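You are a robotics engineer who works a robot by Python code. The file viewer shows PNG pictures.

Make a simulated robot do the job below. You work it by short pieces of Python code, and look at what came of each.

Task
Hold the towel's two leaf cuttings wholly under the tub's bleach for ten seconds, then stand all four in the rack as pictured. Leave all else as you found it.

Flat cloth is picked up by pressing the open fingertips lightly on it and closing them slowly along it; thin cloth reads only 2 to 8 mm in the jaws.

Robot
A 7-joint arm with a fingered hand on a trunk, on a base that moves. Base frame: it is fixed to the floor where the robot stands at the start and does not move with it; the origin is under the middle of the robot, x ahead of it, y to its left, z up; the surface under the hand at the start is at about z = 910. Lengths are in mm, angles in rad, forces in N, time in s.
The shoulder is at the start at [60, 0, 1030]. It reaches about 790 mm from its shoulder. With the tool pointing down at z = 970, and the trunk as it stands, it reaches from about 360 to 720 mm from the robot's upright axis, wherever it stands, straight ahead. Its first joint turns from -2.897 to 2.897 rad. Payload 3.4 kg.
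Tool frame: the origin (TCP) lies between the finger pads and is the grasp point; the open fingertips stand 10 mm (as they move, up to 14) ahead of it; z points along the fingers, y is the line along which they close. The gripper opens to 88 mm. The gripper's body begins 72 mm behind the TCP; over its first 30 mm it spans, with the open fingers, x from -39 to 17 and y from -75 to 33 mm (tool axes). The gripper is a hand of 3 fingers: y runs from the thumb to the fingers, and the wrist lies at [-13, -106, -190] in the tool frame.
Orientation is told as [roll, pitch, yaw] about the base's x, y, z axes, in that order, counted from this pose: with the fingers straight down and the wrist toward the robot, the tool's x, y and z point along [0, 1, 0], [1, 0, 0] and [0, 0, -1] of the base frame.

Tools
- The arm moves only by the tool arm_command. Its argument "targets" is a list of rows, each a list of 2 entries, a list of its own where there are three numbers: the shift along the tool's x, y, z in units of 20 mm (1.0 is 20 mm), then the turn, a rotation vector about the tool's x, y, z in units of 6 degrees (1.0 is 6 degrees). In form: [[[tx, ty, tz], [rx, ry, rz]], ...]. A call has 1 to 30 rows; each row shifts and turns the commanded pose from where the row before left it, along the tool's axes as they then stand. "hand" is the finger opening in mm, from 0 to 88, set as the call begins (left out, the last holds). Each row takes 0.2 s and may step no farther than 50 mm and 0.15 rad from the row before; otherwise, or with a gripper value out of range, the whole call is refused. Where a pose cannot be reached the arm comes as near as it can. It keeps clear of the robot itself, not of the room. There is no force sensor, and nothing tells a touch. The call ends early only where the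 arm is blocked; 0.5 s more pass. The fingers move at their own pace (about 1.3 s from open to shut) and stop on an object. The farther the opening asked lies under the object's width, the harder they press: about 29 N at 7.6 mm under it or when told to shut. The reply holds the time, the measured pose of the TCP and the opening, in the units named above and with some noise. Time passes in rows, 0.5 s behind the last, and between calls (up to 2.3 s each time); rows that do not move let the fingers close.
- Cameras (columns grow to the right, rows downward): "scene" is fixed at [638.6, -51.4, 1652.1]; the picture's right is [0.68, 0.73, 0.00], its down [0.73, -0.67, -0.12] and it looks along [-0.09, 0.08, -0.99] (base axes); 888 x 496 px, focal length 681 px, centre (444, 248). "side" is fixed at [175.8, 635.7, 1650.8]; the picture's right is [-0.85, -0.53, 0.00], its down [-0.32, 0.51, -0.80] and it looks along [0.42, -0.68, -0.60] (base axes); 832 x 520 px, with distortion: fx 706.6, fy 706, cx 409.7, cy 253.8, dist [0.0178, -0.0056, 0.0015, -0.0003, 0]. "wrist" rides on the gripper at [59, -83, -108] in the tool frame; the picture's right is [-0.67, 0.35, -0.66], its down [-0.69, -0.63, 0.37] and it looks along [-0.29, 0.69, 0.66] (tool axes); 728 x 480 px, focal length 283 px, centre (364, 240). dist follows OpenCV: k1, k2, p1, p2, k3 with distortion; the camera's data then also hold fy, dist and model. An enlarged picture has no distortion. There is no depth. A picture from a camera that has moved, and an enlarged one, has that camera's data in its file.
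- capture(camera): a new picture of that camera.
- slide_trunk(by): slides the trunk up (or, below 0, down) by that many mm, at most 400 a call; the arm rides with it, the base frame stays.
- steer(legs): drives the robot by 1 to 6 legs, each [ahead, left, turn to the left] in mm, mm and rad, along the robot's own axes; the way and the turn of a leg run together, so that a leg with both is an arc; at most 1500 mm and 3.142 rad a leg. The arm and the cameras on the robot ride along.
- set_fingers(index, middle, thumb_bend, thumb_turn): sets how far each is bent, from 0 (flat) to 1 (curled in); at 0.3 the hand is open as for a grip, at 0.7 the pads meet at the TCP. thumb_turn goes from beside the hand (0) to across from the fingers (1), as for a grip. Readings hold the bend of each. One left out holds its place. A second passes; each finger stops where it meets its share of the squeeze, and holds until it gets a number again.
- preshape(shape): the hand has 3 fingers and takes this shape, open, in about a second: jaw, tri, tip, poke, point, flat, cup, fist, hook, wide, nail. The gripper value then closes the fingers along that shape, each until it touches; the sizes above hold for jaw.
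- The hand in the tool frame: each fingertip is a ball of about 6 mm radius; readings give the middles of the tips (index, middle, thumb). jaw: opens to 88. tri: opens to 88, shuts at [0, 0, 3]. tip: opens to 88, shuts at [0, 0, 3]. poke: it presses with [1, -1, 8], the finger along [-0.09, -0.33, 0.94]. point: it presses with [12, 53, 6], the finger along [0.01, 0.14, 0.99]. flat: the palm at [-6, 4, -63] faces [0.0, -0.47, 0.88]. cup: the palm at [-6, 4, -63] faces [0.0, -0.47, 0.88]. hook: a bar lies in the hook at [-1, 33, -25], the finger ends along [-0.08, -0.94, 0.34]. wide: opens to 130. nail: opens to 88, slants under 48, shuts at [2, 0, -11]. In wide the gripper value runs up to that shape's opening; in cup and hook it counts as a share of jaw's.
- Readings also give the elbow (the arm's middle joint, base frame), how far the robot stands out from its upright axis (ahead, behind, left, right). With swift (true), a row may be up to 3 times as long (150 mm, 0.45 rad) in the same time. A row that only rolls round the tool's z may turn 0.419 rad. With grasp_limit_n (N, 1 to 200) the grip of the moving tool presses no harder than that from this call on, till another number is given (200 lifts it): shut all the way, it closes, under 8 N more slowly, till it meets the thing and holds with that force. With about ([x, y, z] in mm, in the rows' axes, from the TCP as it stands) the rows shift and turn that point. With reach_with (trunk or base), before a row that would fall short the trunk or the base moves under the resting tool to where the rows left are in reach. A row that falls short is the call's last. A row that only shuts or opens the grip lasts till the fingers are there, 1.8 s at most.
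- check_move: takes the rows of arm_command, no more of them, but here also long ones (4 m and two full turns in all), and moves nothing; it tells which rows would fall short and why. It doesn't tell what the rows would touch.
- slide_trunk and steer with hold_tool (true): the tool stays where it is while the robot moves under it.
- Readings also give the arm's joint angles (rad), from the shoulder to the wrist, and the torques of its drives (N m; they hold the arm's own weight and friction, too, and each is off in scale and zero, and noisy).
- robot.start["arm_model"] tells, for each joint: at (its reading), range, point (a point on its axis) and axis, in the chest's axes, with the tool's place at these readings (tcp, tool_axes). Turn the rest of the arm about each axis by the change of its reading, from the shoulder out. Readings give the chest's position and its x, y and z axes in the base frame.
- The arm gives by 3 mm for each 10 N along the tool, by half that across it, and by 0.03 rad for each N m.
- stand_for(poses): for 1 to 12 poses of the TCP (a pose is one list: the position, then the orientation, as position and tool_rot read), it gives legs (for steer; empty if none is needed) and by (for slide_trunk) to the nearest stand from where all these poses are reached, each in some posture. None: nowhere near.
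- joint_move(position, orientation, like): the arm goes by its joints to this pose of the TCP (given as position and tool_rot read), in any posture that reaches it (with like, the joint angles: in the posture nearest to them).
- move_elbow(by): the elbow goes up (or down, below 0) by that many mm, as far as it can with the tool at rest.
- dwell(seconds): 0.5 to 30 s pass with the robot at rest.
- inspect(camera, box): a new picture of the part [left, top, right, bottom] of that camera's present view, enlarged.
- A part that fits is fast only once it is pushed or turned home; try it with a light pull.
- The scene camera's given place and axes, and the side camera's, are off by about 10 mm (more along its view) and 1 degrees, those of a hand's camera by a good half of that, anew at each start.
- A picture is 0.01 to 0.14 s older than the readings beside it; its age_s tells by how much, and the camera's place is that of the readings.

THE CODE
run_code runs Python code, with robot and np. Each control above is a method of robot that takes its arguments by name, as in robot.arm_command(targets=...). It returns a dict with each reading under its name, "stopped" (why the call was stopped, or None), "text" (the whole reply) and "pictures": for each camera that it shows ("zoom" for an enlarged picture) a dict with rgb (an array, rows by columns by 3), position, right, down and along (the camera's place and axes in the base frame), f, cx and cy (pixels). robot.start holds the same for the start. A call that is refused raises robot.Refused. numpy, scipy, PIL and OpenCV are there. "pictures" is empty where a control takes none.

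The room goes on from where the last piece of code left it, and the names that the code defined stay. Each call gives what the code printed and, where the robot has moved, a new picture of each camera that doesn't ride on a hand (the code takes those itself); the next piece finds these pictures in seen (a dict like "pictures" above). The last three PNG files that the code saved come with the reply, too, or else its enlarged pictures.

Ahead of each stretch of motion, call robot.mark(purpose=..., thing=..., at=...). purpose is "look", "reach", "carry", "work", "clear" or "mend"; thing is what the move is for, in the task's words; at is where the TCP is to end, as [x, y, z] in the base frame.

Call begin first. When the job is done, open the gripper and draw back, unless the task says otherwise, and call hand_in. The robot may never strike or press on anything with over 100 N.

Request:
begin()

```text
The code runs in /workdir/runs/start0.
t: 0.0
position: [301.9, -249.7, 1042.8]
tool_rot: [0.001, -0.001, 0.001]
finger_gap: 87.5
shape: jaw
bend: [0.3, 0.3, 0.3, 0.97]
fingertips: [[5.4, 49.6, 1.7], [-8.9, 51.4, 3.2], [-0.3, -49.9, 0.8]]
joint angles: [0.925, -0.171, -0.148, 2.04, 0.634, 1.03, -1.344]
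joint torques: [0.03, -4.58, -0.06, -4.9, 0.36, -0.09, 0.01]
elbow: [50.2, 5.2, 1294.2]
trunk travel left (down, up): [-503.0, 87.0]
robot x, y, heading: [-0.2, -0.0, -0.003]
stands out: [366.0, 245.0, 245.0, 308.0]
chest position: [-0.6, 0.0, 1029.9]
chest axes: [[1.0, 0.0, 0.0007], [0.0, 1.0, -0.0002], [-0.0007, 0.0002, 1.0]]
at 0 s; pictures: scene, side
```

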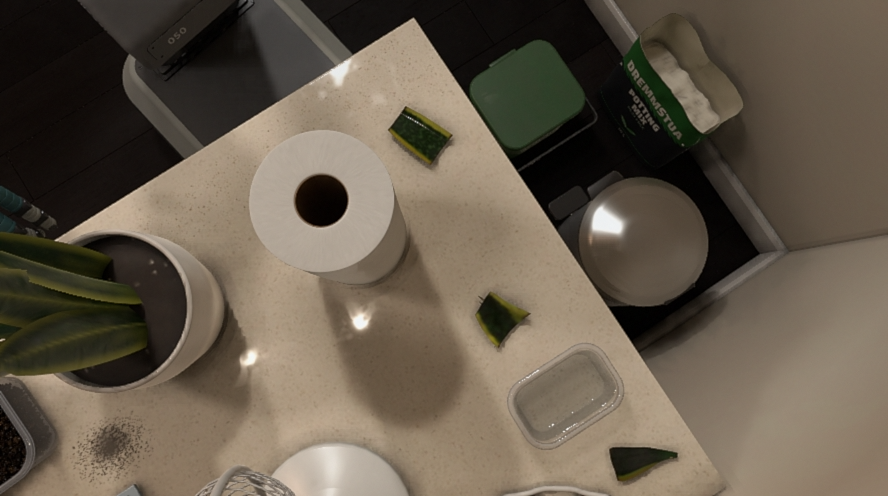

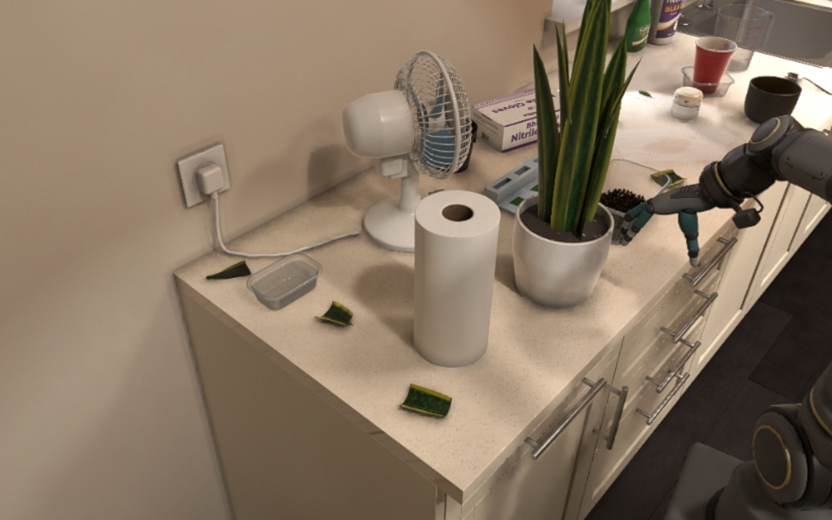

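```python
from PIL import Image
print(robot.start.keys())
print(robot.start['text'])
print(robot.start['arm_model'])
def save(p,name,scale=1):
    im=Image.fromarray(p['rgb'])
    if scale!=1: im=im.resize((int(im.width*scale),int(im.height*scale)),Image.LANCZOS)
    im.save(name)
r=robot.capture(camera='wrist'); w0=r['pictures']['wrist']; save(w0,'w0.png',2)
print({k:v for k,v in w0.items() if k!='rgb'})
r=robot.inspect(camera='side',box=[460,100,760,290]); z1=r['pictures']['zoom']; save(z1,'z1.png')
r=robot.inspect(camera='side',box=[560,0,832,170]); z2=r['pictures']['zoom']; save(z2,'z2.png')
```

```text
dict_keys(['stopped', 'text', 't', 'position', 'tool_rot', 'finger_gap', 'shape', 'bend', 'fingertips', 'joint angles', 'joint torques', 'elbow', 'trunk travel left (down, up)', 'robot x, y, heading', 'stands out', 'chest position', 'chest axes', 'pictures', 'arm_model'])
t: 0.0
position: [301.9, -249.7, 1042.8]
tool_rot: [0.001, -0.001, 0.001]
finger_gap: 87.5
shape: jaw
bend: [0.3, 0.3, 0.3, 0.97]
fingertips: [[5.4, 49.6, 1.7], [-8.9, 51.4, 3.2], [-0.3, -49.9, 0.8]]
joint angles: [0.925, -0.171, -0.148, 2.04, 0.634, 1.03, -1.344]
joint torques: [0.03, -4.58, -0.06, -4.9, 0.36, -0.09, 0.01]
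elbow: [50.2, 5.2, 1294.2]
trunk travel left (down, up): [-503.0, 87.0]
robot x, y, heading: [-0.2, -0.0, -0.003]
stands out: [366.0, 245.0, 245.0, 308.0]
chest position: [-0.6, 0.0, 1029.9]
chest axes: [[1.0, 0.0, 0.0007], [0.0, 1.0, -0.0002], [-0.0007, 0.0002, 1.0]]
{'at': [0.92572, -0.17139, -0.1487, 2.04081, 0.63408, 1.02957, -1.3446], 'range': [[-2.86234, 2.86234], [-1.46608, 2.05949], [-2.56563, 2.56563], [0.03491, 2.56563], [-2.86234, 2.86234], [-2.00713, 2.00713], [-3.00197, 3.00197]], 'point': [[60.6, -0.2, -153.2], [60.7, -0.2, 0.3], [52.8, 10.4, 77.3], [50.2, 5.5, 262.7], [100.4, -86.9, 265.9], [198.2, -263.3, 203.3], [240.3, -263.3, 147.3]], 'axis': [[-0.0007, 0.0002, -1.0], [0.7991, 0.6013, -0.0004], [-0.1018, 0.1361, 0.9855], [0.8781, 0.4779, 0.0248], [0.463, -0.8353, -0.2964], [0.779, 0.224, 0.5856], [0.6009, -0.0001, -0.7993]], 'slides': [False, False, False, False, False, False, False], 'tcp': [303.9, -250.7, 13.4], 'tool_axes': [[0.0003, 1.0, 0.0001], [1.0, -0.0003, -0.0011], [-0.0011, 0.0001, -1.0]]}
{'position': array([ 220.3, -191.5, 1151.8]), 'right': array([ 0.3464, -0.6696,  0.657 ]), 'down': array([-0.6294, -0.6853, -0.3665]), 'along': array([ 0.6957, -0.2865, -0.6588]), 'f': 283.2, 'cx': 364.0, 'cy': 240.0, 'age_s': 0.016}
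at 0 s; pictures: w0.png, z1.png, z2.png
```

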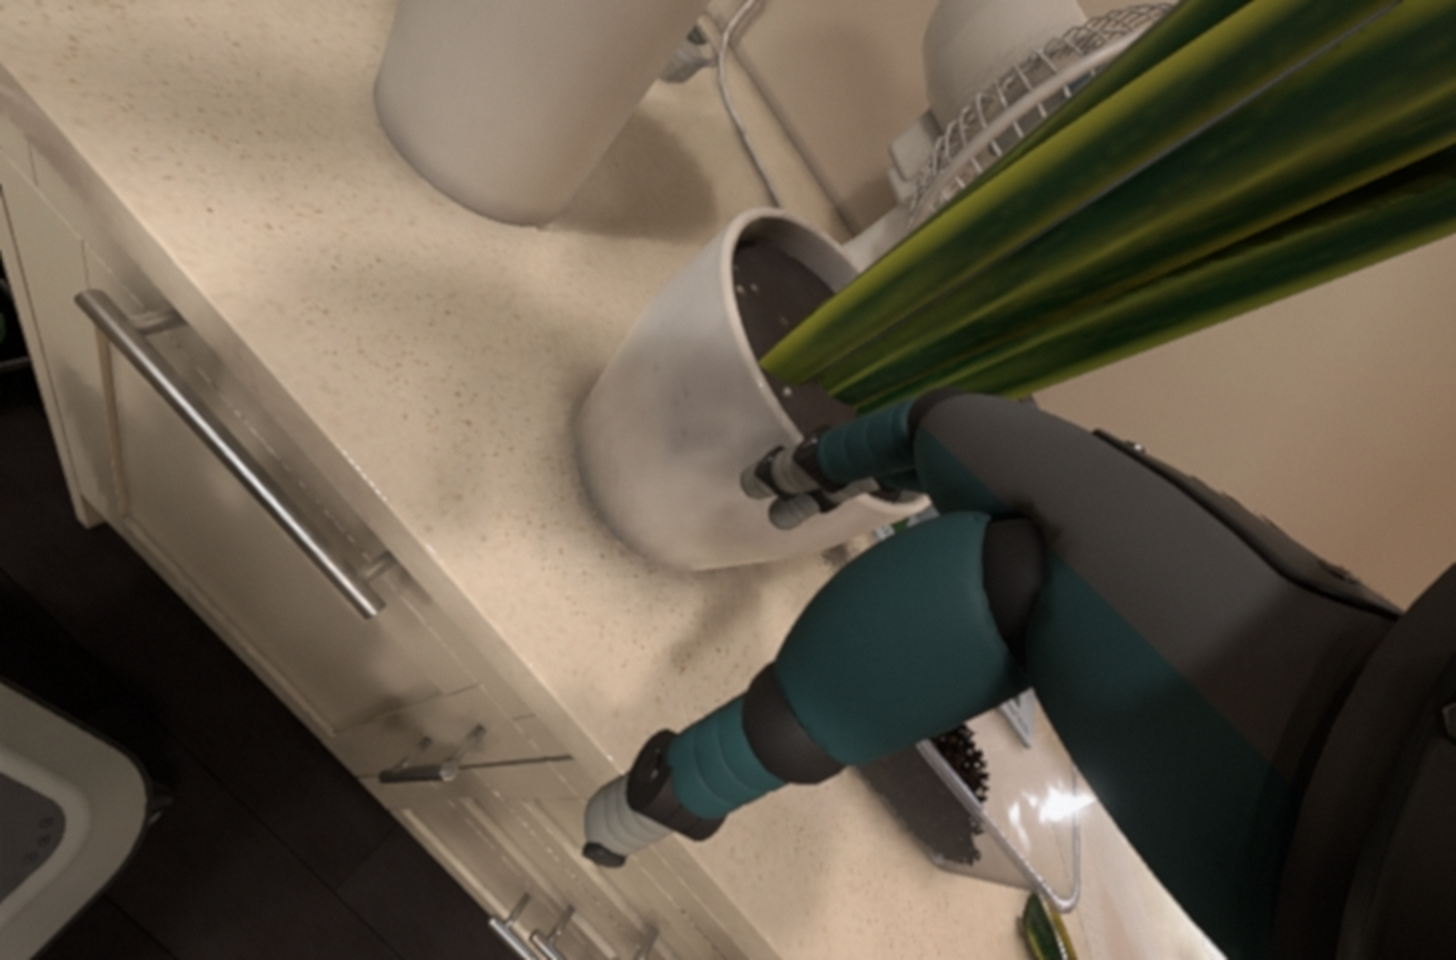

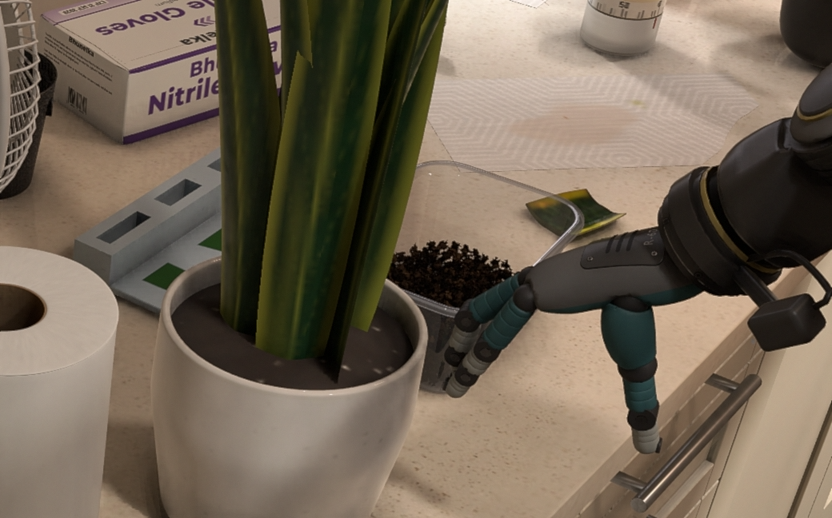

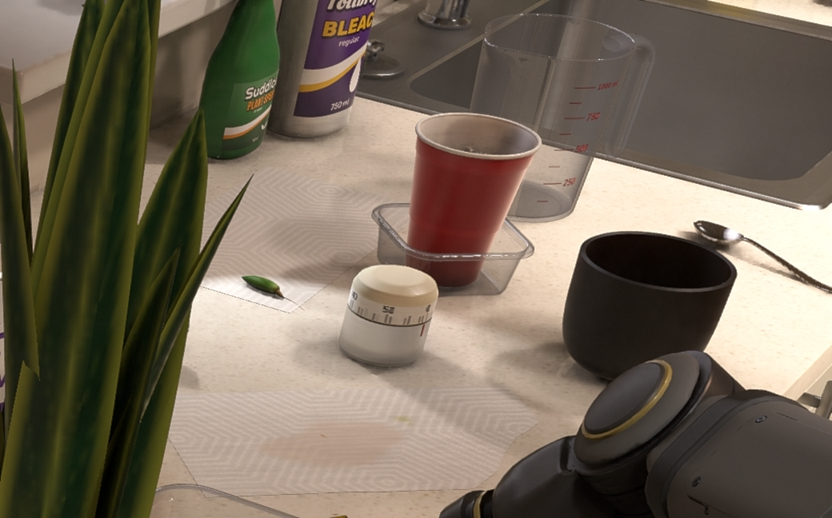

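```python
def zoom(cam,box,name,scale=1):
    r=robot.inspect(camera=cam,box=box); z=r['pictures']['zoom']; save(z,name,scale); return z
z=zoom('scene',[460,270,720,496],'a.png',1.5)
z=zoom('scene',[350,80,500,190],'b.png')
z=zoom('side',[190,230,380,345],'c.png',1.5)
print({k:v for k,v in z.items() if k!='rgb'})
print({k:v for k,v in robot.start['pictures']['side'].items() if k!='rgb'})
print({k:v for k,v in robot.start['pictures']['scene'].items() if k!='rgb'})
```

```text
{'position': array([ 175.8,  635.7, 1650.8]), 'right': array([-0.8499, -0.5269,  0.    ]), 'down': array([-0.3177,  0.5124, -0.7978]), 'along': array([ 0.4204, -0.678 , -0.6029]), 'f': 3100.3, 'cx': 961.9, 'cy': 111.3, 'age_s': 0.083}
{'position': array([ 175.8,  635.7, 1650.8]), 'right': array([-0.8499, -0.5269,  0.    ]), 'down': array([-0.3177,  0.5124, -0.7978]), 'along': array([ 0.4204, -0.678 , -0.6029]), 'f': 706.6, 'cx': 409.7, 'cy': 253.8, 'fy': 706.0, 'dist': array([ 0.0178, -0.0056,  0.0015, -0.0003,  0.    ]), 'model': 'radial', 'age_s': 0.083}
{'position': array([ 638.6,  -51.4, 1652.1]), 'right': array([0.6781, 0.7349, 0.    ]), 'down': array([ 0.7298, -0.6734, -0.1176]), 'along': array([-0.0865,  0.0798, -0.9931]), 'f': 681.4, 'cx': 444.0, 'cy': 248.0, 'age_s': 0.103}
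at 0 s; pictures: a.png, b.png, c.png
```

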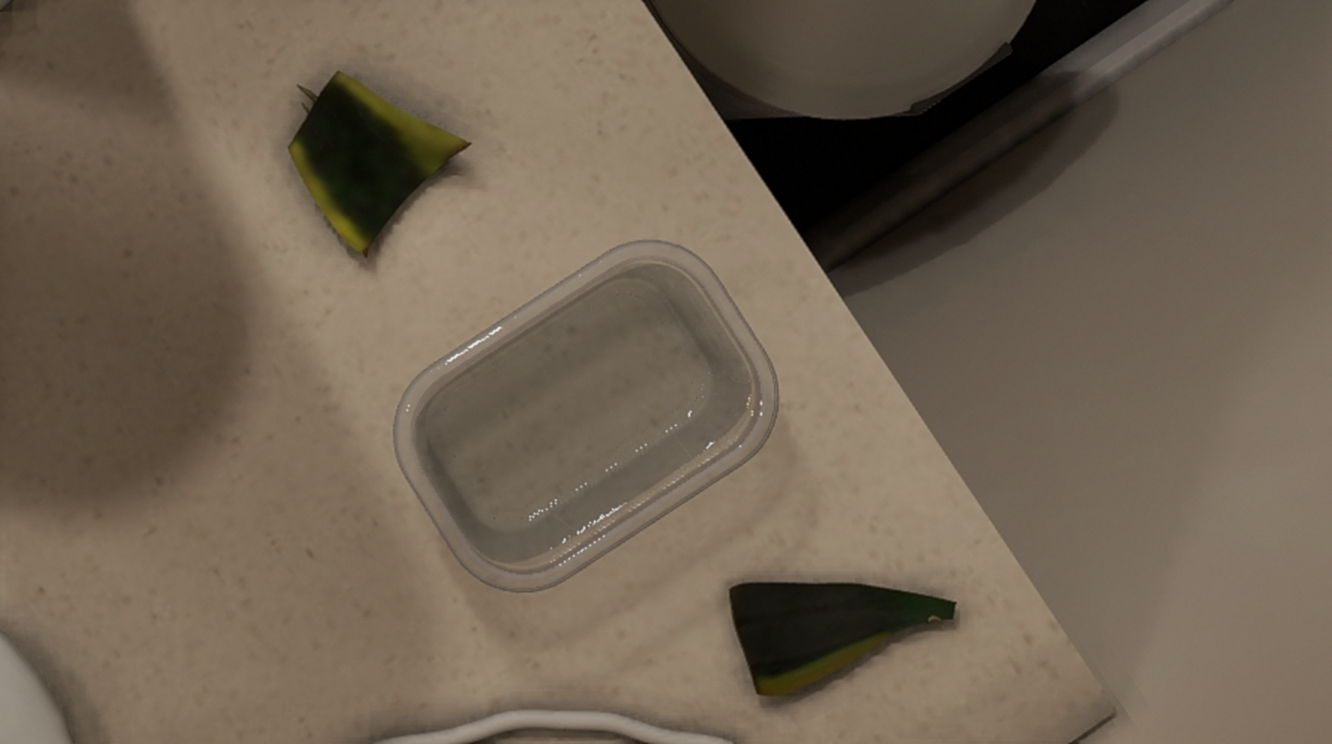

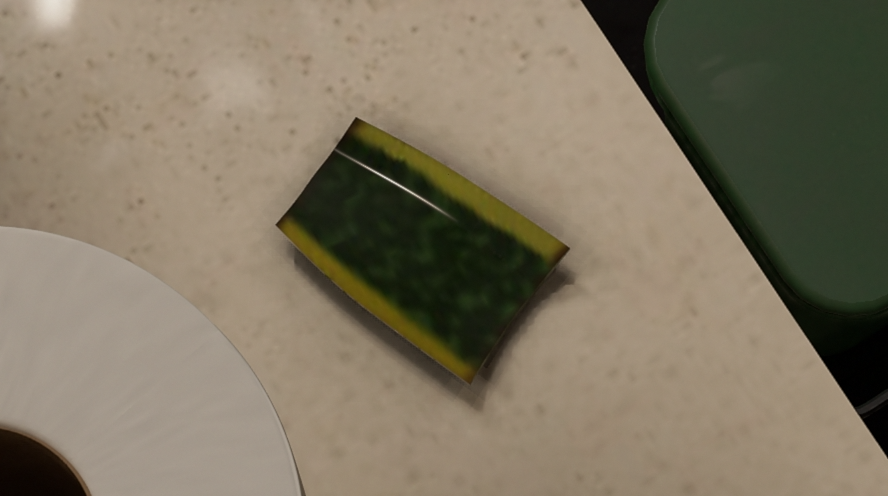

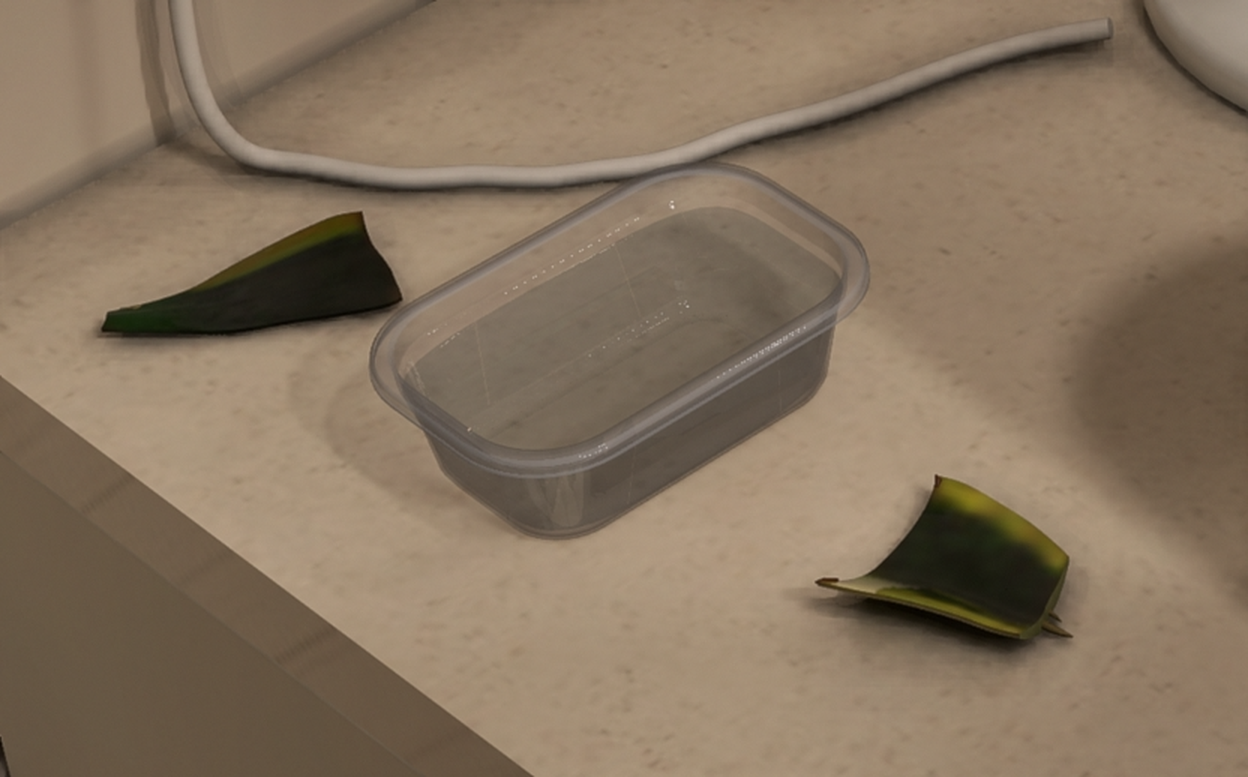

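```python
import cv2
def ray(p,u,v):
    if 'dist' in p and p.get('dist') is not None:
        K=np.array([[p['f'],0,p['cx']],[0,p.get('fy',p['f']),p['cy']],[0,0,1]])
        x,y=cv2.undistortPoints(np.array([[[u,v]]],float),K,np.array(p['dist']))[0,0]
    else:
        x=(u-p['cx'])/p['f']; y=(v-p['cy'])/p['f']
    d=np.array(p['along'])+x*np.array(p['right'])+y*np.array(p['down'])
    return np.array(p['position']),d/np.linalg.norm(d)
def bp(p,u,v,z=910):
    o,d=ray(p,u,v); return o+d*(z-o[2])/d[2]
def proj(p,X):
    d=np.array(X,float)-p['position']; zz=d@p['along']
    return np.array([p['cx']+p['f']*(d@p['right'])/zz,p['cy']+p['f']*(d@p['down'])/zz])
def tri(obs):
    A=np.zeros((3,3));b=np.zeros(3)
    for p,u,v in obs:
        o,d=ray(p,u,v);M=np.eye(3)-np.outer(d,d);A+=M;b+=M@o
    X=np.linalg.solve(A,b)
    res=[np.linalg.norm(np.cross(X-ray(p,u,v)[0],ray(p,u,v)[1])) for p,u,v in obs]
    return X,res
S=robot.start['pictures']['side'];C=robot.start['pictures']['scene']
np.set_printoptions(precision=1,suppress=True)
for n,(u,v) in dict(cutA=(427,402),cutB=(336,316),cutC=(230,272),tub=(285,292),rack=(510,195),cutD=(668,179),towel=(660,135),towel2=(630,75),pot=(555,280),roll=(450,345),fan=(400,228),soil=(620,220),corner=(462,492),corner2=(175,273)).items():
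    print(n,bp(S,u,v))
for n,(u,v) in dict(cutA=(420,136),cutB=(500,318),cutC=(640,462),tub=(565,395),corner=(414,18),corner2=(726,488),rack=(130,490)).items():
    print(n,bp(C,u,v))
z=zoom('side',[470,140,590,225],'a.png',1.5)
z=zoom('side',[580,30,740,200],'b.png',1.5)
z=zoom('scene',[0,360,240,496],'c.png',1.5)
```

```text
cutA [496.2  74.4 910. ]
cutB [705.2  -0.4 910. ]
cutC [922.2   4.6 910. ]
tub [810.1  -3.5 910. ]
rack [ 626.3 -462.8  910. ]
cutD [ 381.5 -685.6  910. ]
towel [ 449.7 -866.5  910. ]
towel2 [  612.2 -1159.3   910. ]
pot [ 449.9 -263.1  910. ]
roll [523.1 -38.  910. ]
fan [ 748.7 -254.6  910. ]
soil [ 415.9 -491.6  910. ]
corner [389.1 172.6 910. ]
corner2 [998.5  54.9 910. ]
cutA [463.1  74.  910. ]
cutB [671.2   1.  910. ]
cutC [881.9   6.  910. ]
tub [778.  -4. 910.]
corner [356.3 162.5 910. ]
corner2 [962.2  53.9 910. ]
rack [ 538.4 -408.5  910. ]
at 0 s; pictures: a.png, b.png, c.png
```

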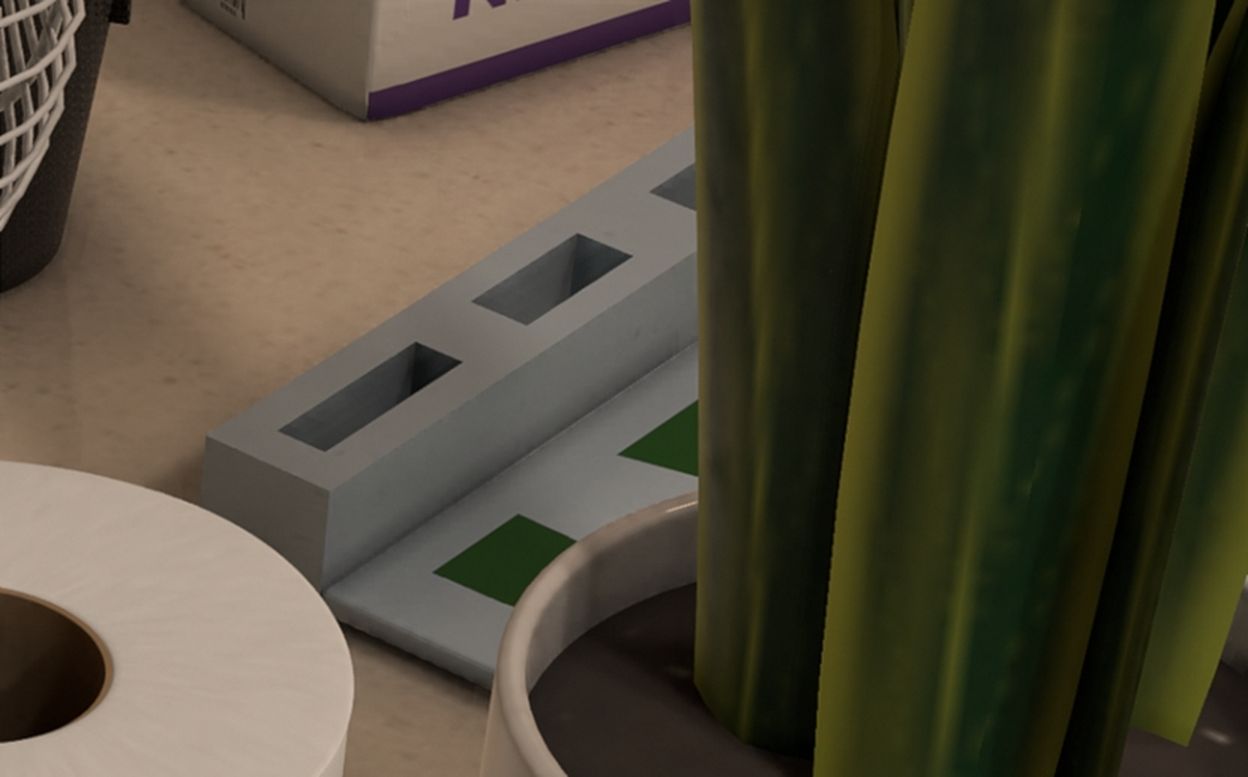

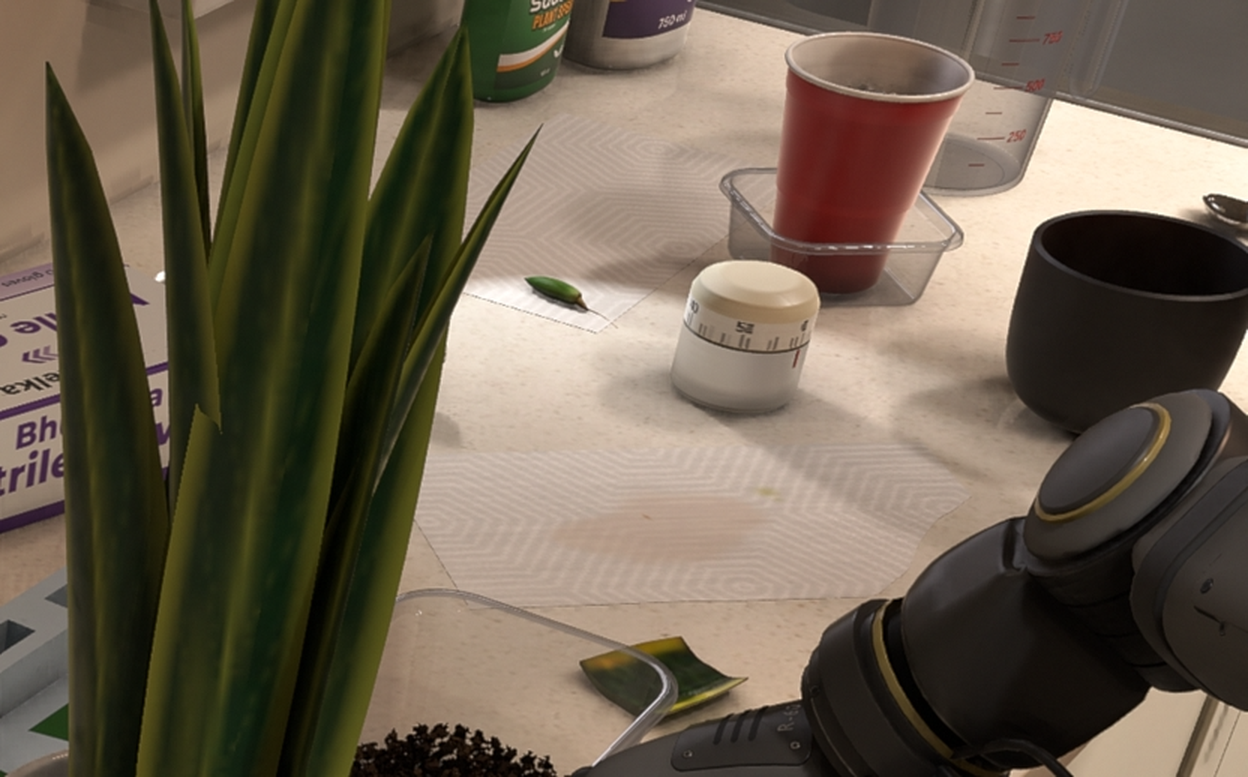

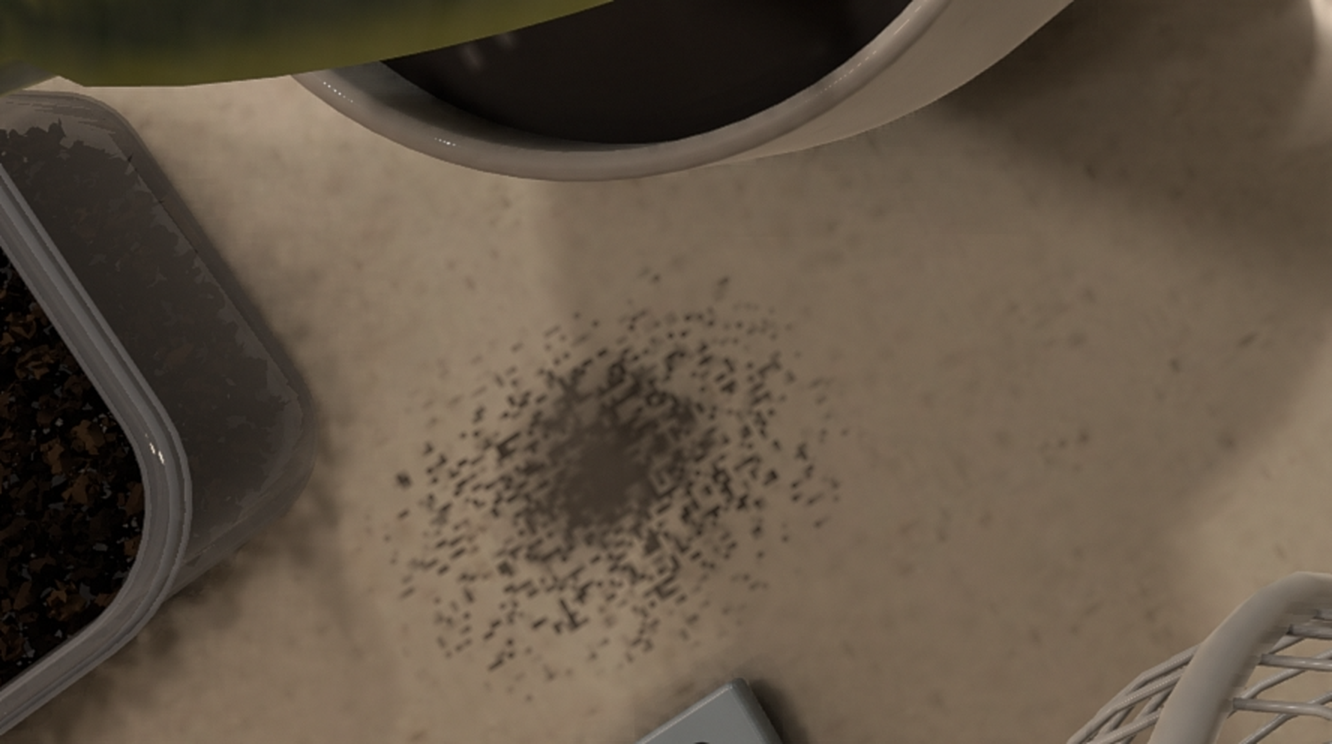

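```python
z=zoom('wrist',[400,220,620,480],'a.png',2)
z=zoom('side',[630,150,710,200],'b.png',1)
z=zoom('side',[385,370,470,430],'c.png',1)
```

```text
at 0 s; pictures: a.png, b.png, c.png
```

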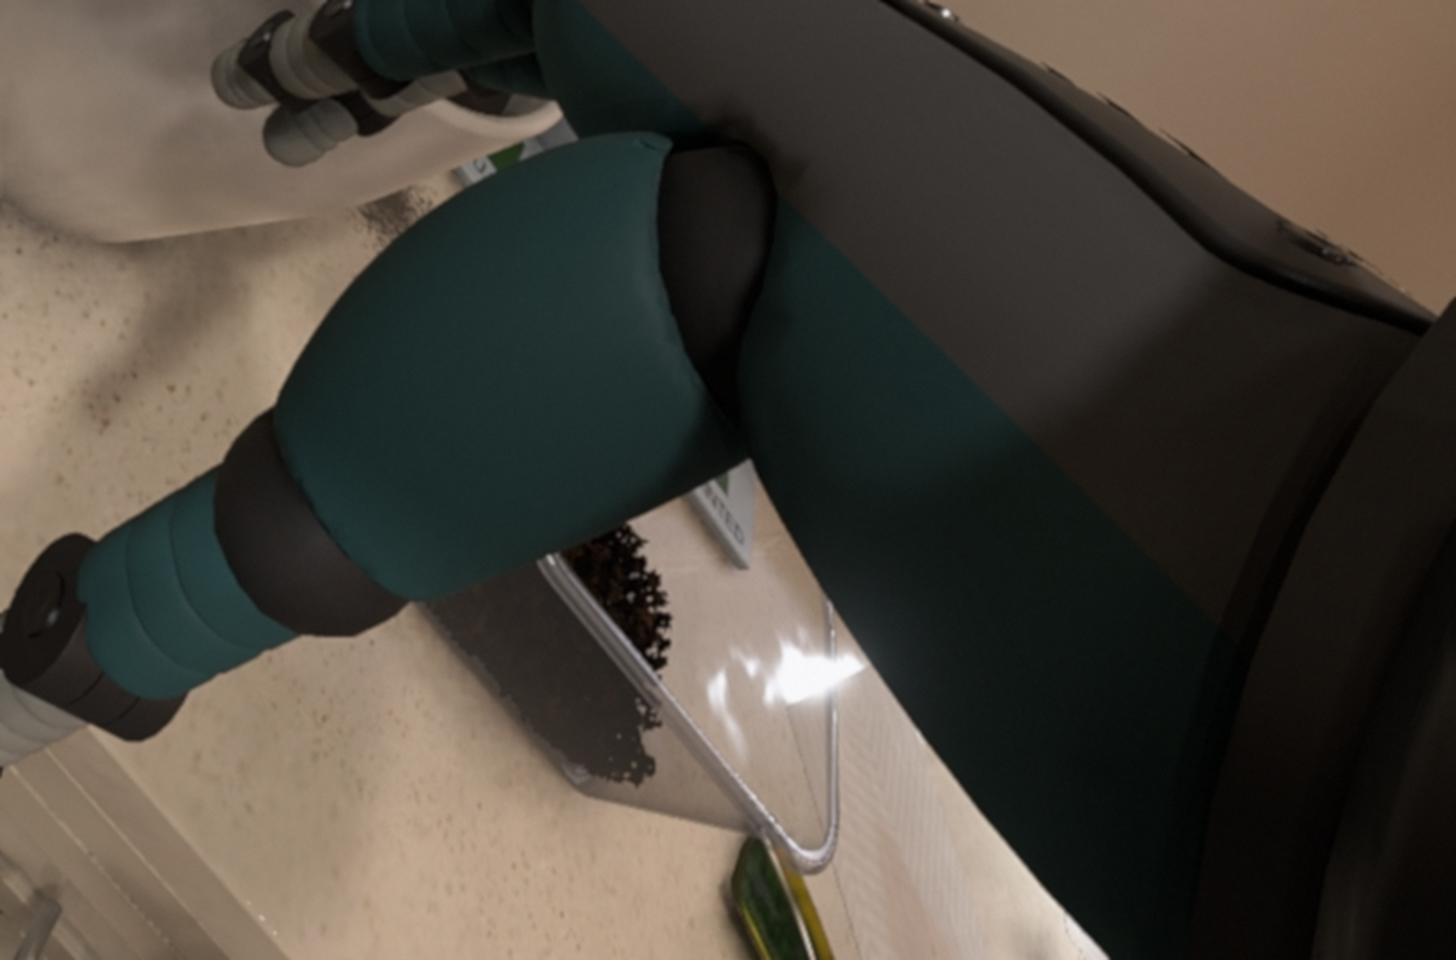

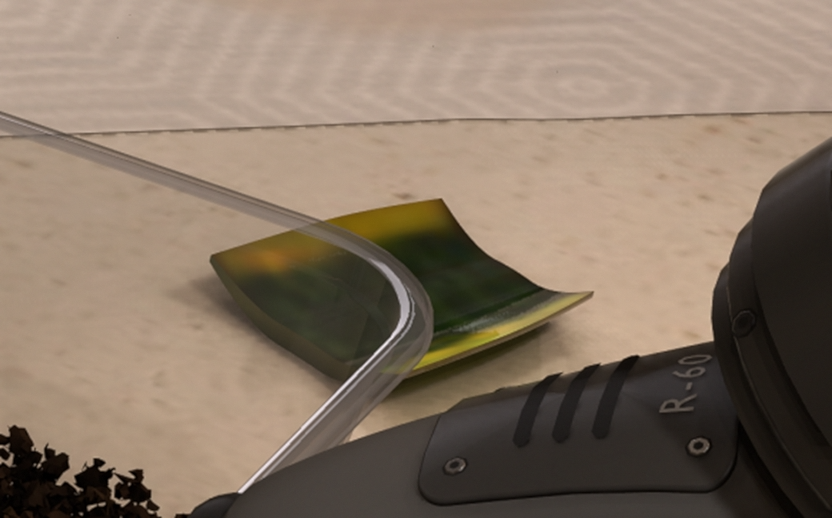

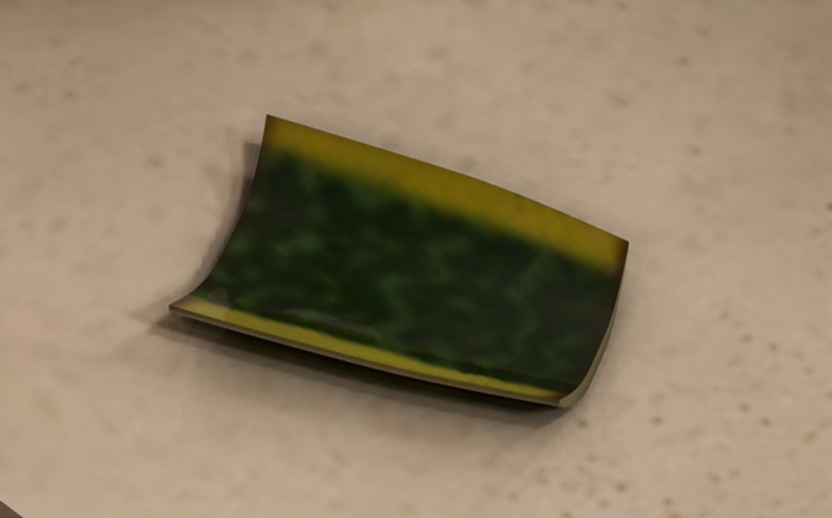

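```python
from scipy.spatial.transform import Rotation as Rot, Slerp
R0=np.array([[0,1,0],[1,0,0],[0,0,-1.]]).T
def Rof(rpy): return Rot.from_euler('xyz',rpy).as_matrix()@R0
def rpyof(R): return Rot.from_matrix(R@R0.T).as_euler('xyz')
# correspondences scene/side
pairs={'corner':((414,18),(462,492)),'corner2':((726,488),(175,273)),'rolltop':((321,200),(458,212)),'Atip':((452,136),(402,406)),'Ctip':((677,455),(206,278))}
for n,(a,b) in pairs.items(): print(n,tri([(C,*a),(S,*b)]))
for z in (1020,1040,1060):
    print(z,'pot rim',[bp(C,u,v,z) for u,v in [(197,310),(125,231),(118,392)]], [bp(S,u,v,z) for u,v in [(517,215),(613,222),(565,243)]])
print('front edge',bp(C,414,18),bp(C,60,237),bp(S,462,492),bp(S,700,250), bp(S,832,112))
tips=np.array(robot.start['position'])+np.array(robot.start['fingertips'])@Rof(robot.start['tool_rot']).T
print(tips,[proj(S,t) for t in tips],[proj(C,t) for t in tips],[proj(w0,t)*2 for t in tips])
z=zoom('side',[600,190,720,275],'b.png',1)
z=zoom('scene',[0,0,400,260],'c.png',1.5)
```

```text
corner (array([373.9, 168.2, 920.3]), [np.float64(16.07479491234642), np.float64(16.074794912346423)])
corner2 (array([970. ,  60.5, 921.1]), [np.float64(13.71777417108309), np.float64(13.717774171082796)])
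rolltop (array([ 514.3,  -48.1, 1147.2]), [np.float64(10.713659902184295), np.float64(10.713659902184071)])
Atip (array([502. , 104. , 929.1]), [np.float64(13.145723837223672), np.float64(13.145723837223745)])
Ctip (array([910.6,  46.8, 926.9]), [np.float64(15.054320832413568), np.float64(15.054320832413584)])
1020 pot rim [array([ 471.2, -207.5, 1020. ]), array([ 369.1, -209.4, 1020. ]), array([ 479.2, -308.5, 1020. ])] [array([ 524.3, -251.4, 1020. ]), array([ 387.7, -312.9, 1020. ]), array([ 430.6, -220.4, 1020. ])]
1040 pot rim [array([ 476.5, -202.5, 1040. ]), array([ 377.6, -204.4, 1040. ]), array([ 484.2, -300.4, 1040. ])] [array([ 513.2, -223.3, 1040. ]), array([ 381. , -282.9, 1040. ]), array([ 422.5, -193.3, 1040. ])]
1060 pot rim [array([ 481.8, -197.6, 1060. ]), array([ 386.2, -199.4, 1060. ]), array([ 489.3, -292.3, 1060. ])] [array([ 502.2, -195.1, 1060. ]), array([ 374.3, -252.8, 1060. ]), array([ 414.5, -166.1, 1060. ])]
front edge [356.3 162.5 910. ] [ 278.9 -293.6  910. ] [389.1 172.6 910. ] [ 267.2 -474.5  910. ] [  140.1 -1193.7   910. ]
[[ 351.5 -244.2 1041.2]
 [ 353.3 -258.5 1039.6]
 [ 252.  -250.  1041.9]] [array([623.7, 240. ]), array([625.4, 235.6]), array([693.8, 259.2])] [array([ 72. , 239.4]), array([ 61.8, 251.7]), array([ -2. , 164.3])] [array([753.5, 461.4]), array([780.7, 490.2]), array([616. , 787.8])]
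at 0 s; pictures: b.png, c.png
```

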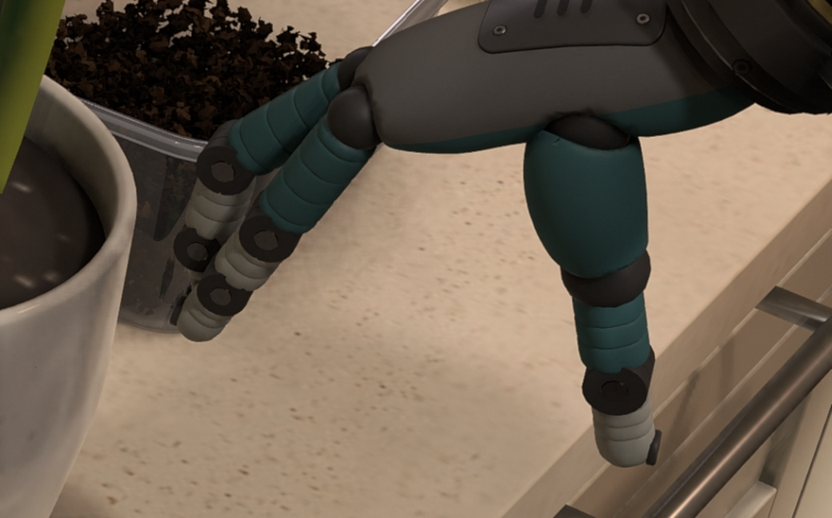

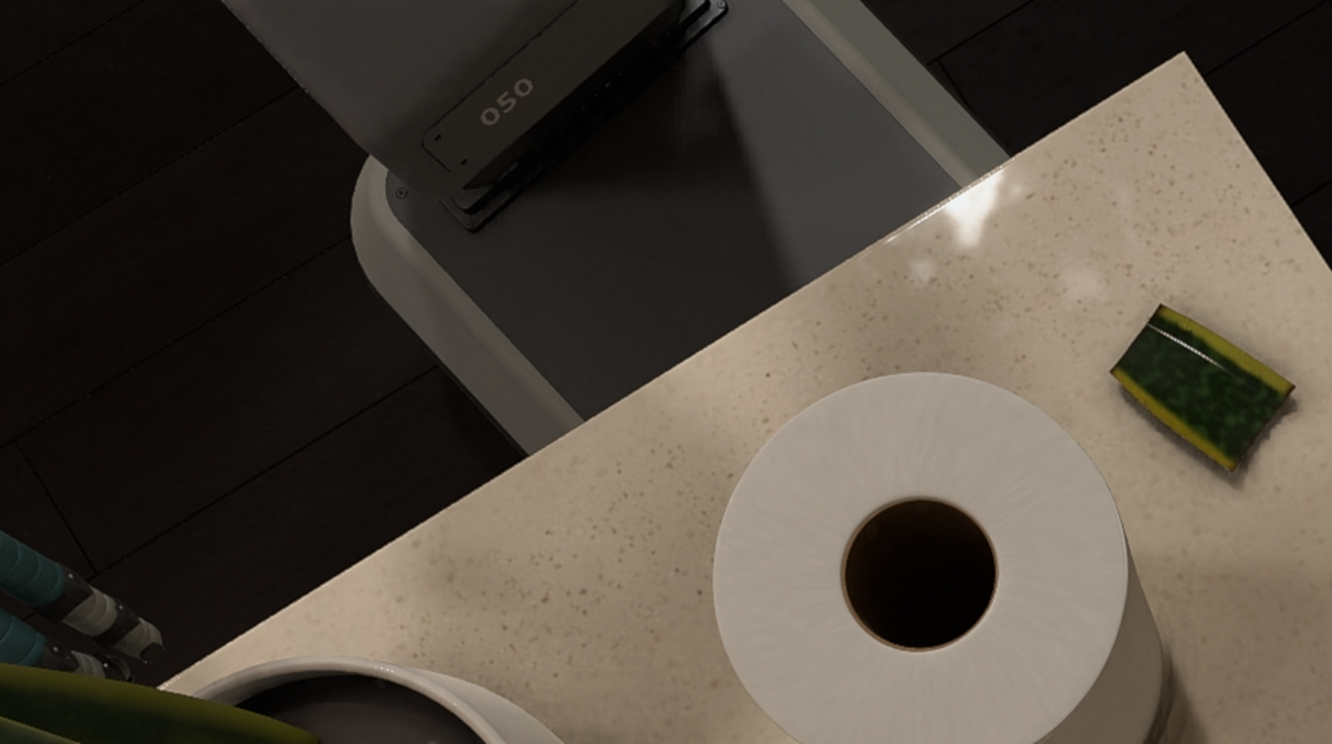

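```python
st={'r':robot.start}
def cur():
    r=st['r']; return np.array(r['position'],float),Rof(r['tool_rot'])
def asR(o):
    o=np.array(o,float); return o if o.shape==(3,3) else Rof(o)
def plan(wps,v=42,w=0.13,start=None,ease=True,blend=0.5):
    p0,Ra=start if start is not None else cur()
    P=[p0]+[np.array(x[0],float) for x in wps]; Rs=[Ra]
    for x in wps: Rs.append(Rs[-1] if x[1] is None else asR(x[1]))
    T=[0]
    for i in range(1,len(P)):
        vv=wps[i-1][2] if len(wps[i-1])>2 else v
        a=Rot.from_matrix(Rs[i-1].T@Rs[i]).magnitude()
        T.append(T[-1]+max(np.linalg.norm(P[i]-P[i-1])/vv,a/w,1e-3))
    T=np.array(T);P=np.array(P);sl=Slerp(T,Rot.from_matrix(np.array(Rs)))
    h=blend if ease else 0
    n=max(1,int(np.ceil(T[-1]+2*h)))
    ts=np.linspace(-h,T[-1]+h,n+1)[1:]
    out=[]
    for t in ts:
        q=np.clip(t+np.linspace(-h,h,11),0,T[-1])
        out.append((np.array([np.interp(q,T,P[:,k]).mean() for k in range(3)]),sl(q).mean().as_matrix()))
    return (p0,Ra),out
def torows(s,poses):
    p,R=s;rows=[]
    for q,Q in poses:
        rows.append([list(map(float,R.T@(q-p)/20)),list(map(float,Rot.from_matrix(R.T@Q).as_rotvec()/np.radians(6)))]);p,R=q,Q
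    return rows
def show(r):
    print('t',r['t'],'pos',r['position'],'rot',r['tool_rot'],'gap',r['finger_gap'],'stopped',r['stopped'],'\n q',r['joint angles'],'elbow',r['elbow'],'base',r['robot x, y, heading'],'trunk',r['trunk travel left (down, up)'])
def chk(wps,**k):
    s,ps=plan(wps,**k);rows=torows(s,ps);r=robot.check_move(targets=rows[:30]);print(len(rows),r['text']);return r
def go(wps,hand=None,extra=None,hold=0,**k):
    s,ps=plan(wps,**k);rows=torows(s,ps)+[[[0,0,0],[0,0,0]]]*hold
    kw=dict(extra or {})
    if hand is not None: kw['hand']=hand
    for i in range(0,len(rows),30):
        r=robot.arm_command(targets=rows[i:i+30],**kw);st['r']=r
        if r['stopped']: print(r['text']);break
    show(r);return r
def cap(cam,name=None,scale=1):
    r=robot.capture(camera=cam);p=r['pictures'][cam]
    if name: save(p,name,scale)
    return p
def wcam(p,R):
    return dict(position=np.array(p)+R@np.array([59,-83,-108.]),right=R@Rof([0.001,-0.001,0.001]).T@w0['right'],down=R@Rof([0.001,-0.001,0.001]).T@w0['down'],along=R@Rof([0.001,-0.001,0.001]).T@w0['along'],f=283.2,cx=364,cy=240)
for p,o in [((300,-520,1110),(0,-0.3,-0.5)),((330,-560,1100),(0,-0.2,-0.4)),((300,-540,1120),(0,-0.4,-0.7))]:
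    chk([((265,-330,1090),(0,0,-0.1)),(p,o)])
    W=wcam(p,Rof(o)); print(W['position'],[proj(W,x) for x in [(560,-408,915),(520,-680,915),(620,-680,930),(370,-685,915),(450,-866,910),(612,-1159,910)]])
print(robot.stand_for(poses=[[900,6,925,0,0,0]]))
print(robot.stand_for(poses=[[800,0,925,0,0,0]]))
```

```text
9 every row is in reach
fingertips at the last pose, as now bent (base frame): [[345.0, -539.0, 1124.0], [339.0, -552.0, 1123.0], [259.0, -498.0, 1095.0]]
[ 230.7 -414.9 1188.6] [array([120.2, 143.5]), array([312.9, 253.5]), array([313.3, 206.7]), array([325.7, 343. ]), array([388. , 314.9]), array([432.8, 283.3])]
10 would fall short: row 10 (row 10: the arm is stretched; short by 12.0 mm and 0.017 rad; the last pose is in reach with the trunk moved by 50.0 mm; with reach_with the robot looks for a place from which the rows are in reach)
fingertips at the last pose, as now bent (base frame): [[378.0, -575.0, 1109.0], [373.0, -588.0, 1108.0], [286.0, -542.0, 1090.0]]
[ 258.3 -465.6 1189.4] [array([120.1, 122.4]), array([322. , 253.8]), array([329. , 203.2]), array([322. , 356.1]), array([402.3, 328.5]), array([459.8, 296.4])]
9 every row is in reach
fingertips at the last pose, as now bent (base frame): [[339.0, -566.0, 1138.0], [331.0, -578.0, 1138.0], [266.0, -511.0, 1101.0]]
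[ 247.4 -418.5 1187.2] [array([-22.5, 137.2]), array([259.3, 246.3]), array([253.1, 194.9]), array([285.6, 338.7]), array([345.8, 297.5]), array([385. , 258.6])]
{'stopped': None, 'text': 'legs: None\nby: None', 'legs': None, 'by': None, 'pictures': {}}
{'stopped': None, 'text': 'legs: None\nby: None', 'legs': None, 'by': None, 'pictures': {}}
at 0 s; pictures: scene, side
```

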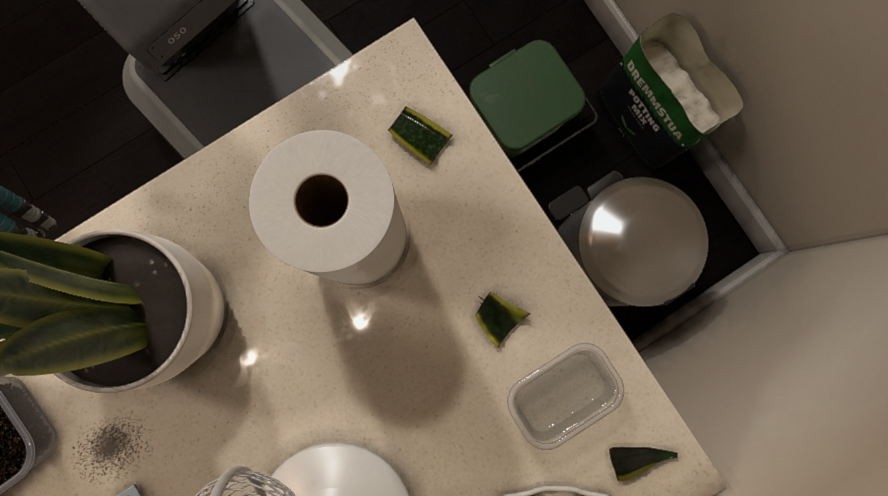

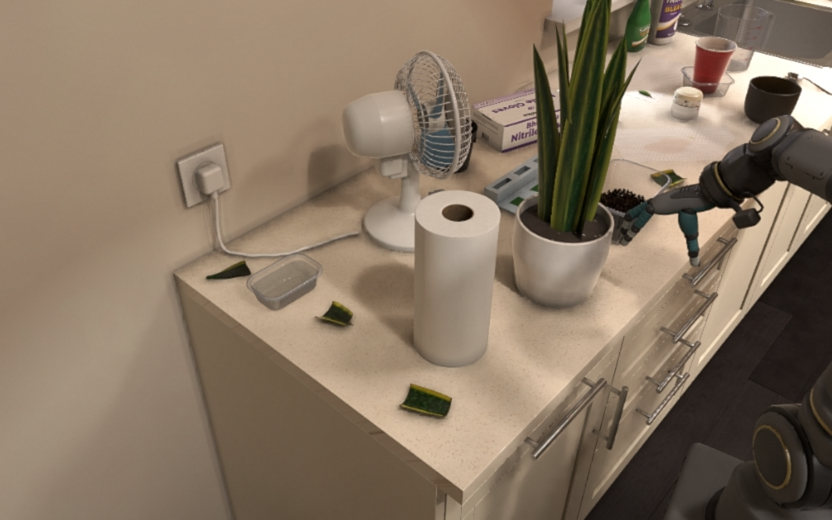

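```python
robot.mark(purpose='look',thing='rack and towel behind the plant',at=[300,-530,1110])
r=go([((275,-330,1085),(0,-0.05,-0.1)),((300,-530,1110),(0,-0.25,-0.4))])
w1=cap('wrist','w1.png',2)
```

```text
t 2.5 pos [302.3, -528.7, 1110.2] rot [0.003, -0.249, -0.398] gap 87.6 stopped None 
 q [1.21, 0.668, -0.321, 0.86, 1.005, 1.222, -1.176] elbow [114.2, -180.7, 1215.2] base [-0.2, -0.0, -0.003] trunk [-503.0, 87.0]
at 2 s; pictures: scene, side, w1.png
```

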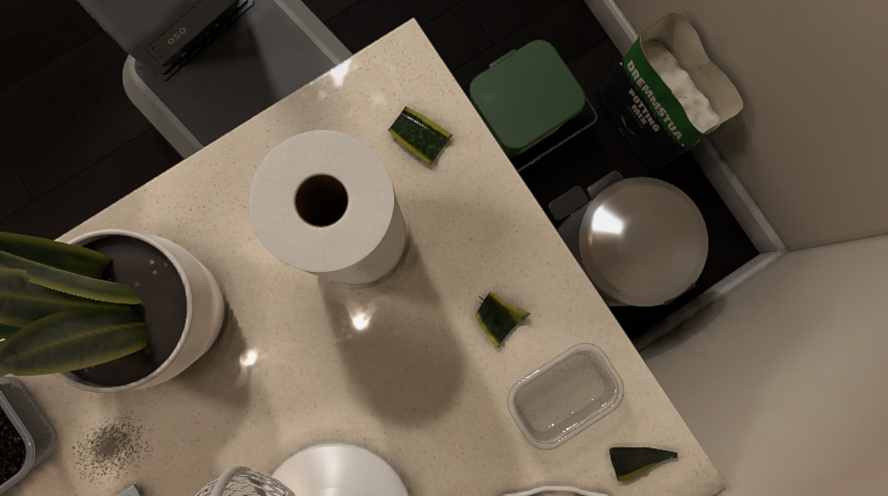

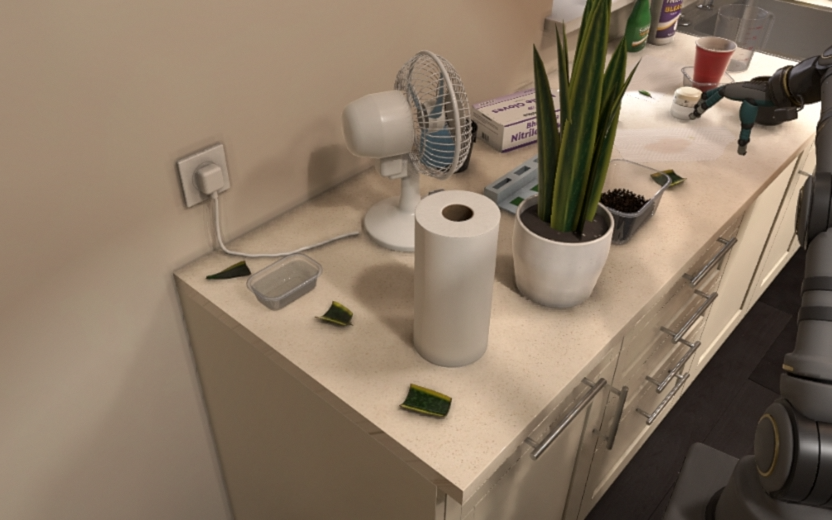

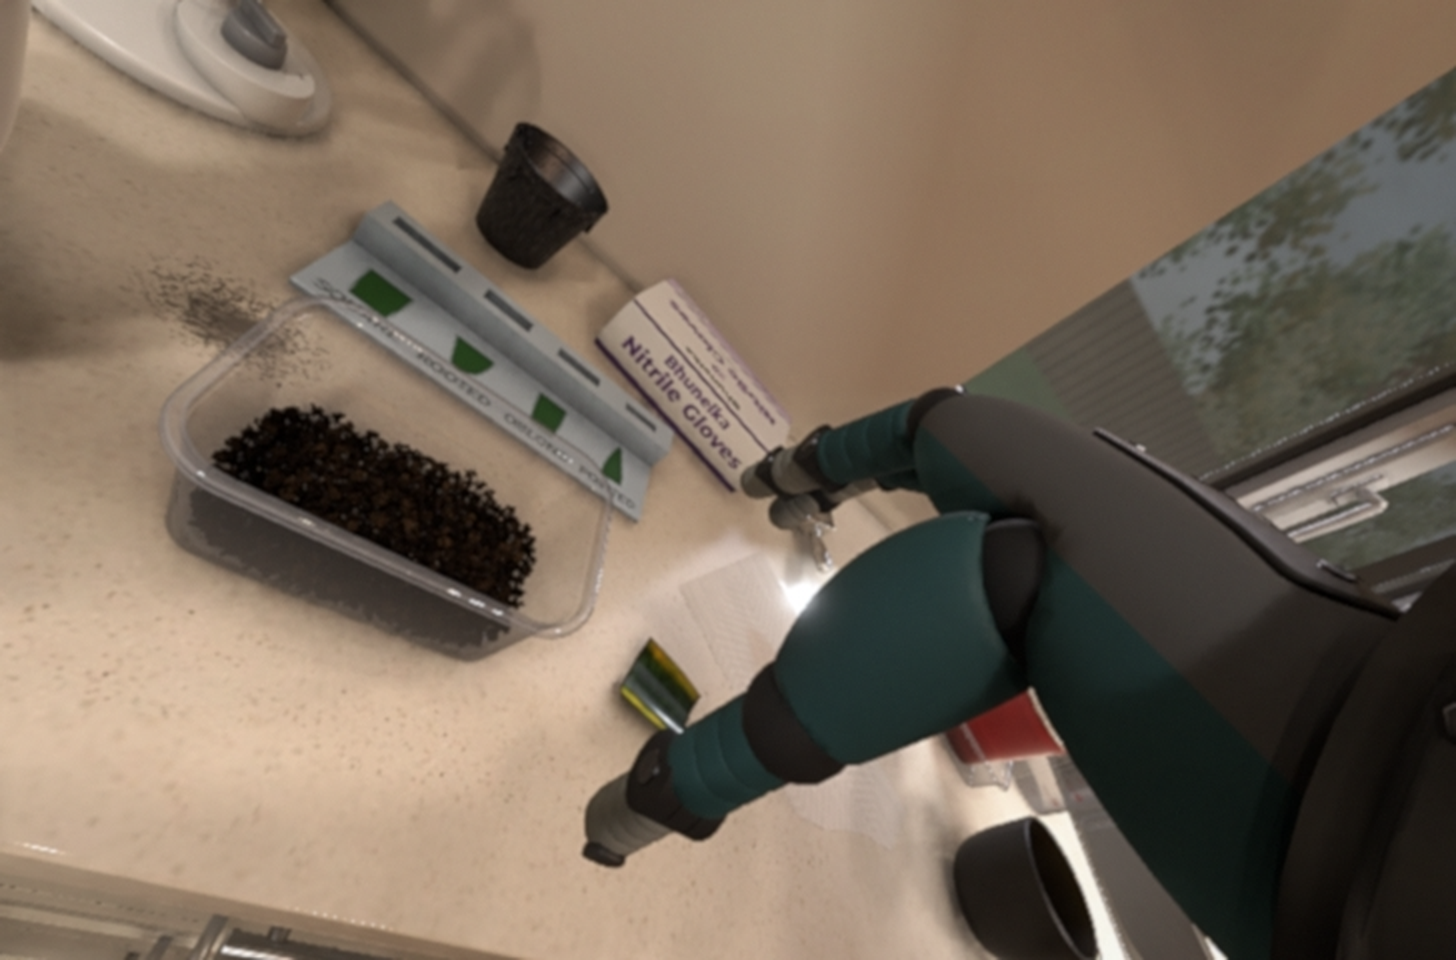

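```python
zr=zoom('wrist',[130,90,350,270],'a.png',2)
z=zoom('wrist',[290,240,470,430],'b.png',2)
z=zoom('side',[590,40,700,110],'c.png',1.5)
```

```text
at 2 s; pictures: a.png, b.png, c.png
```

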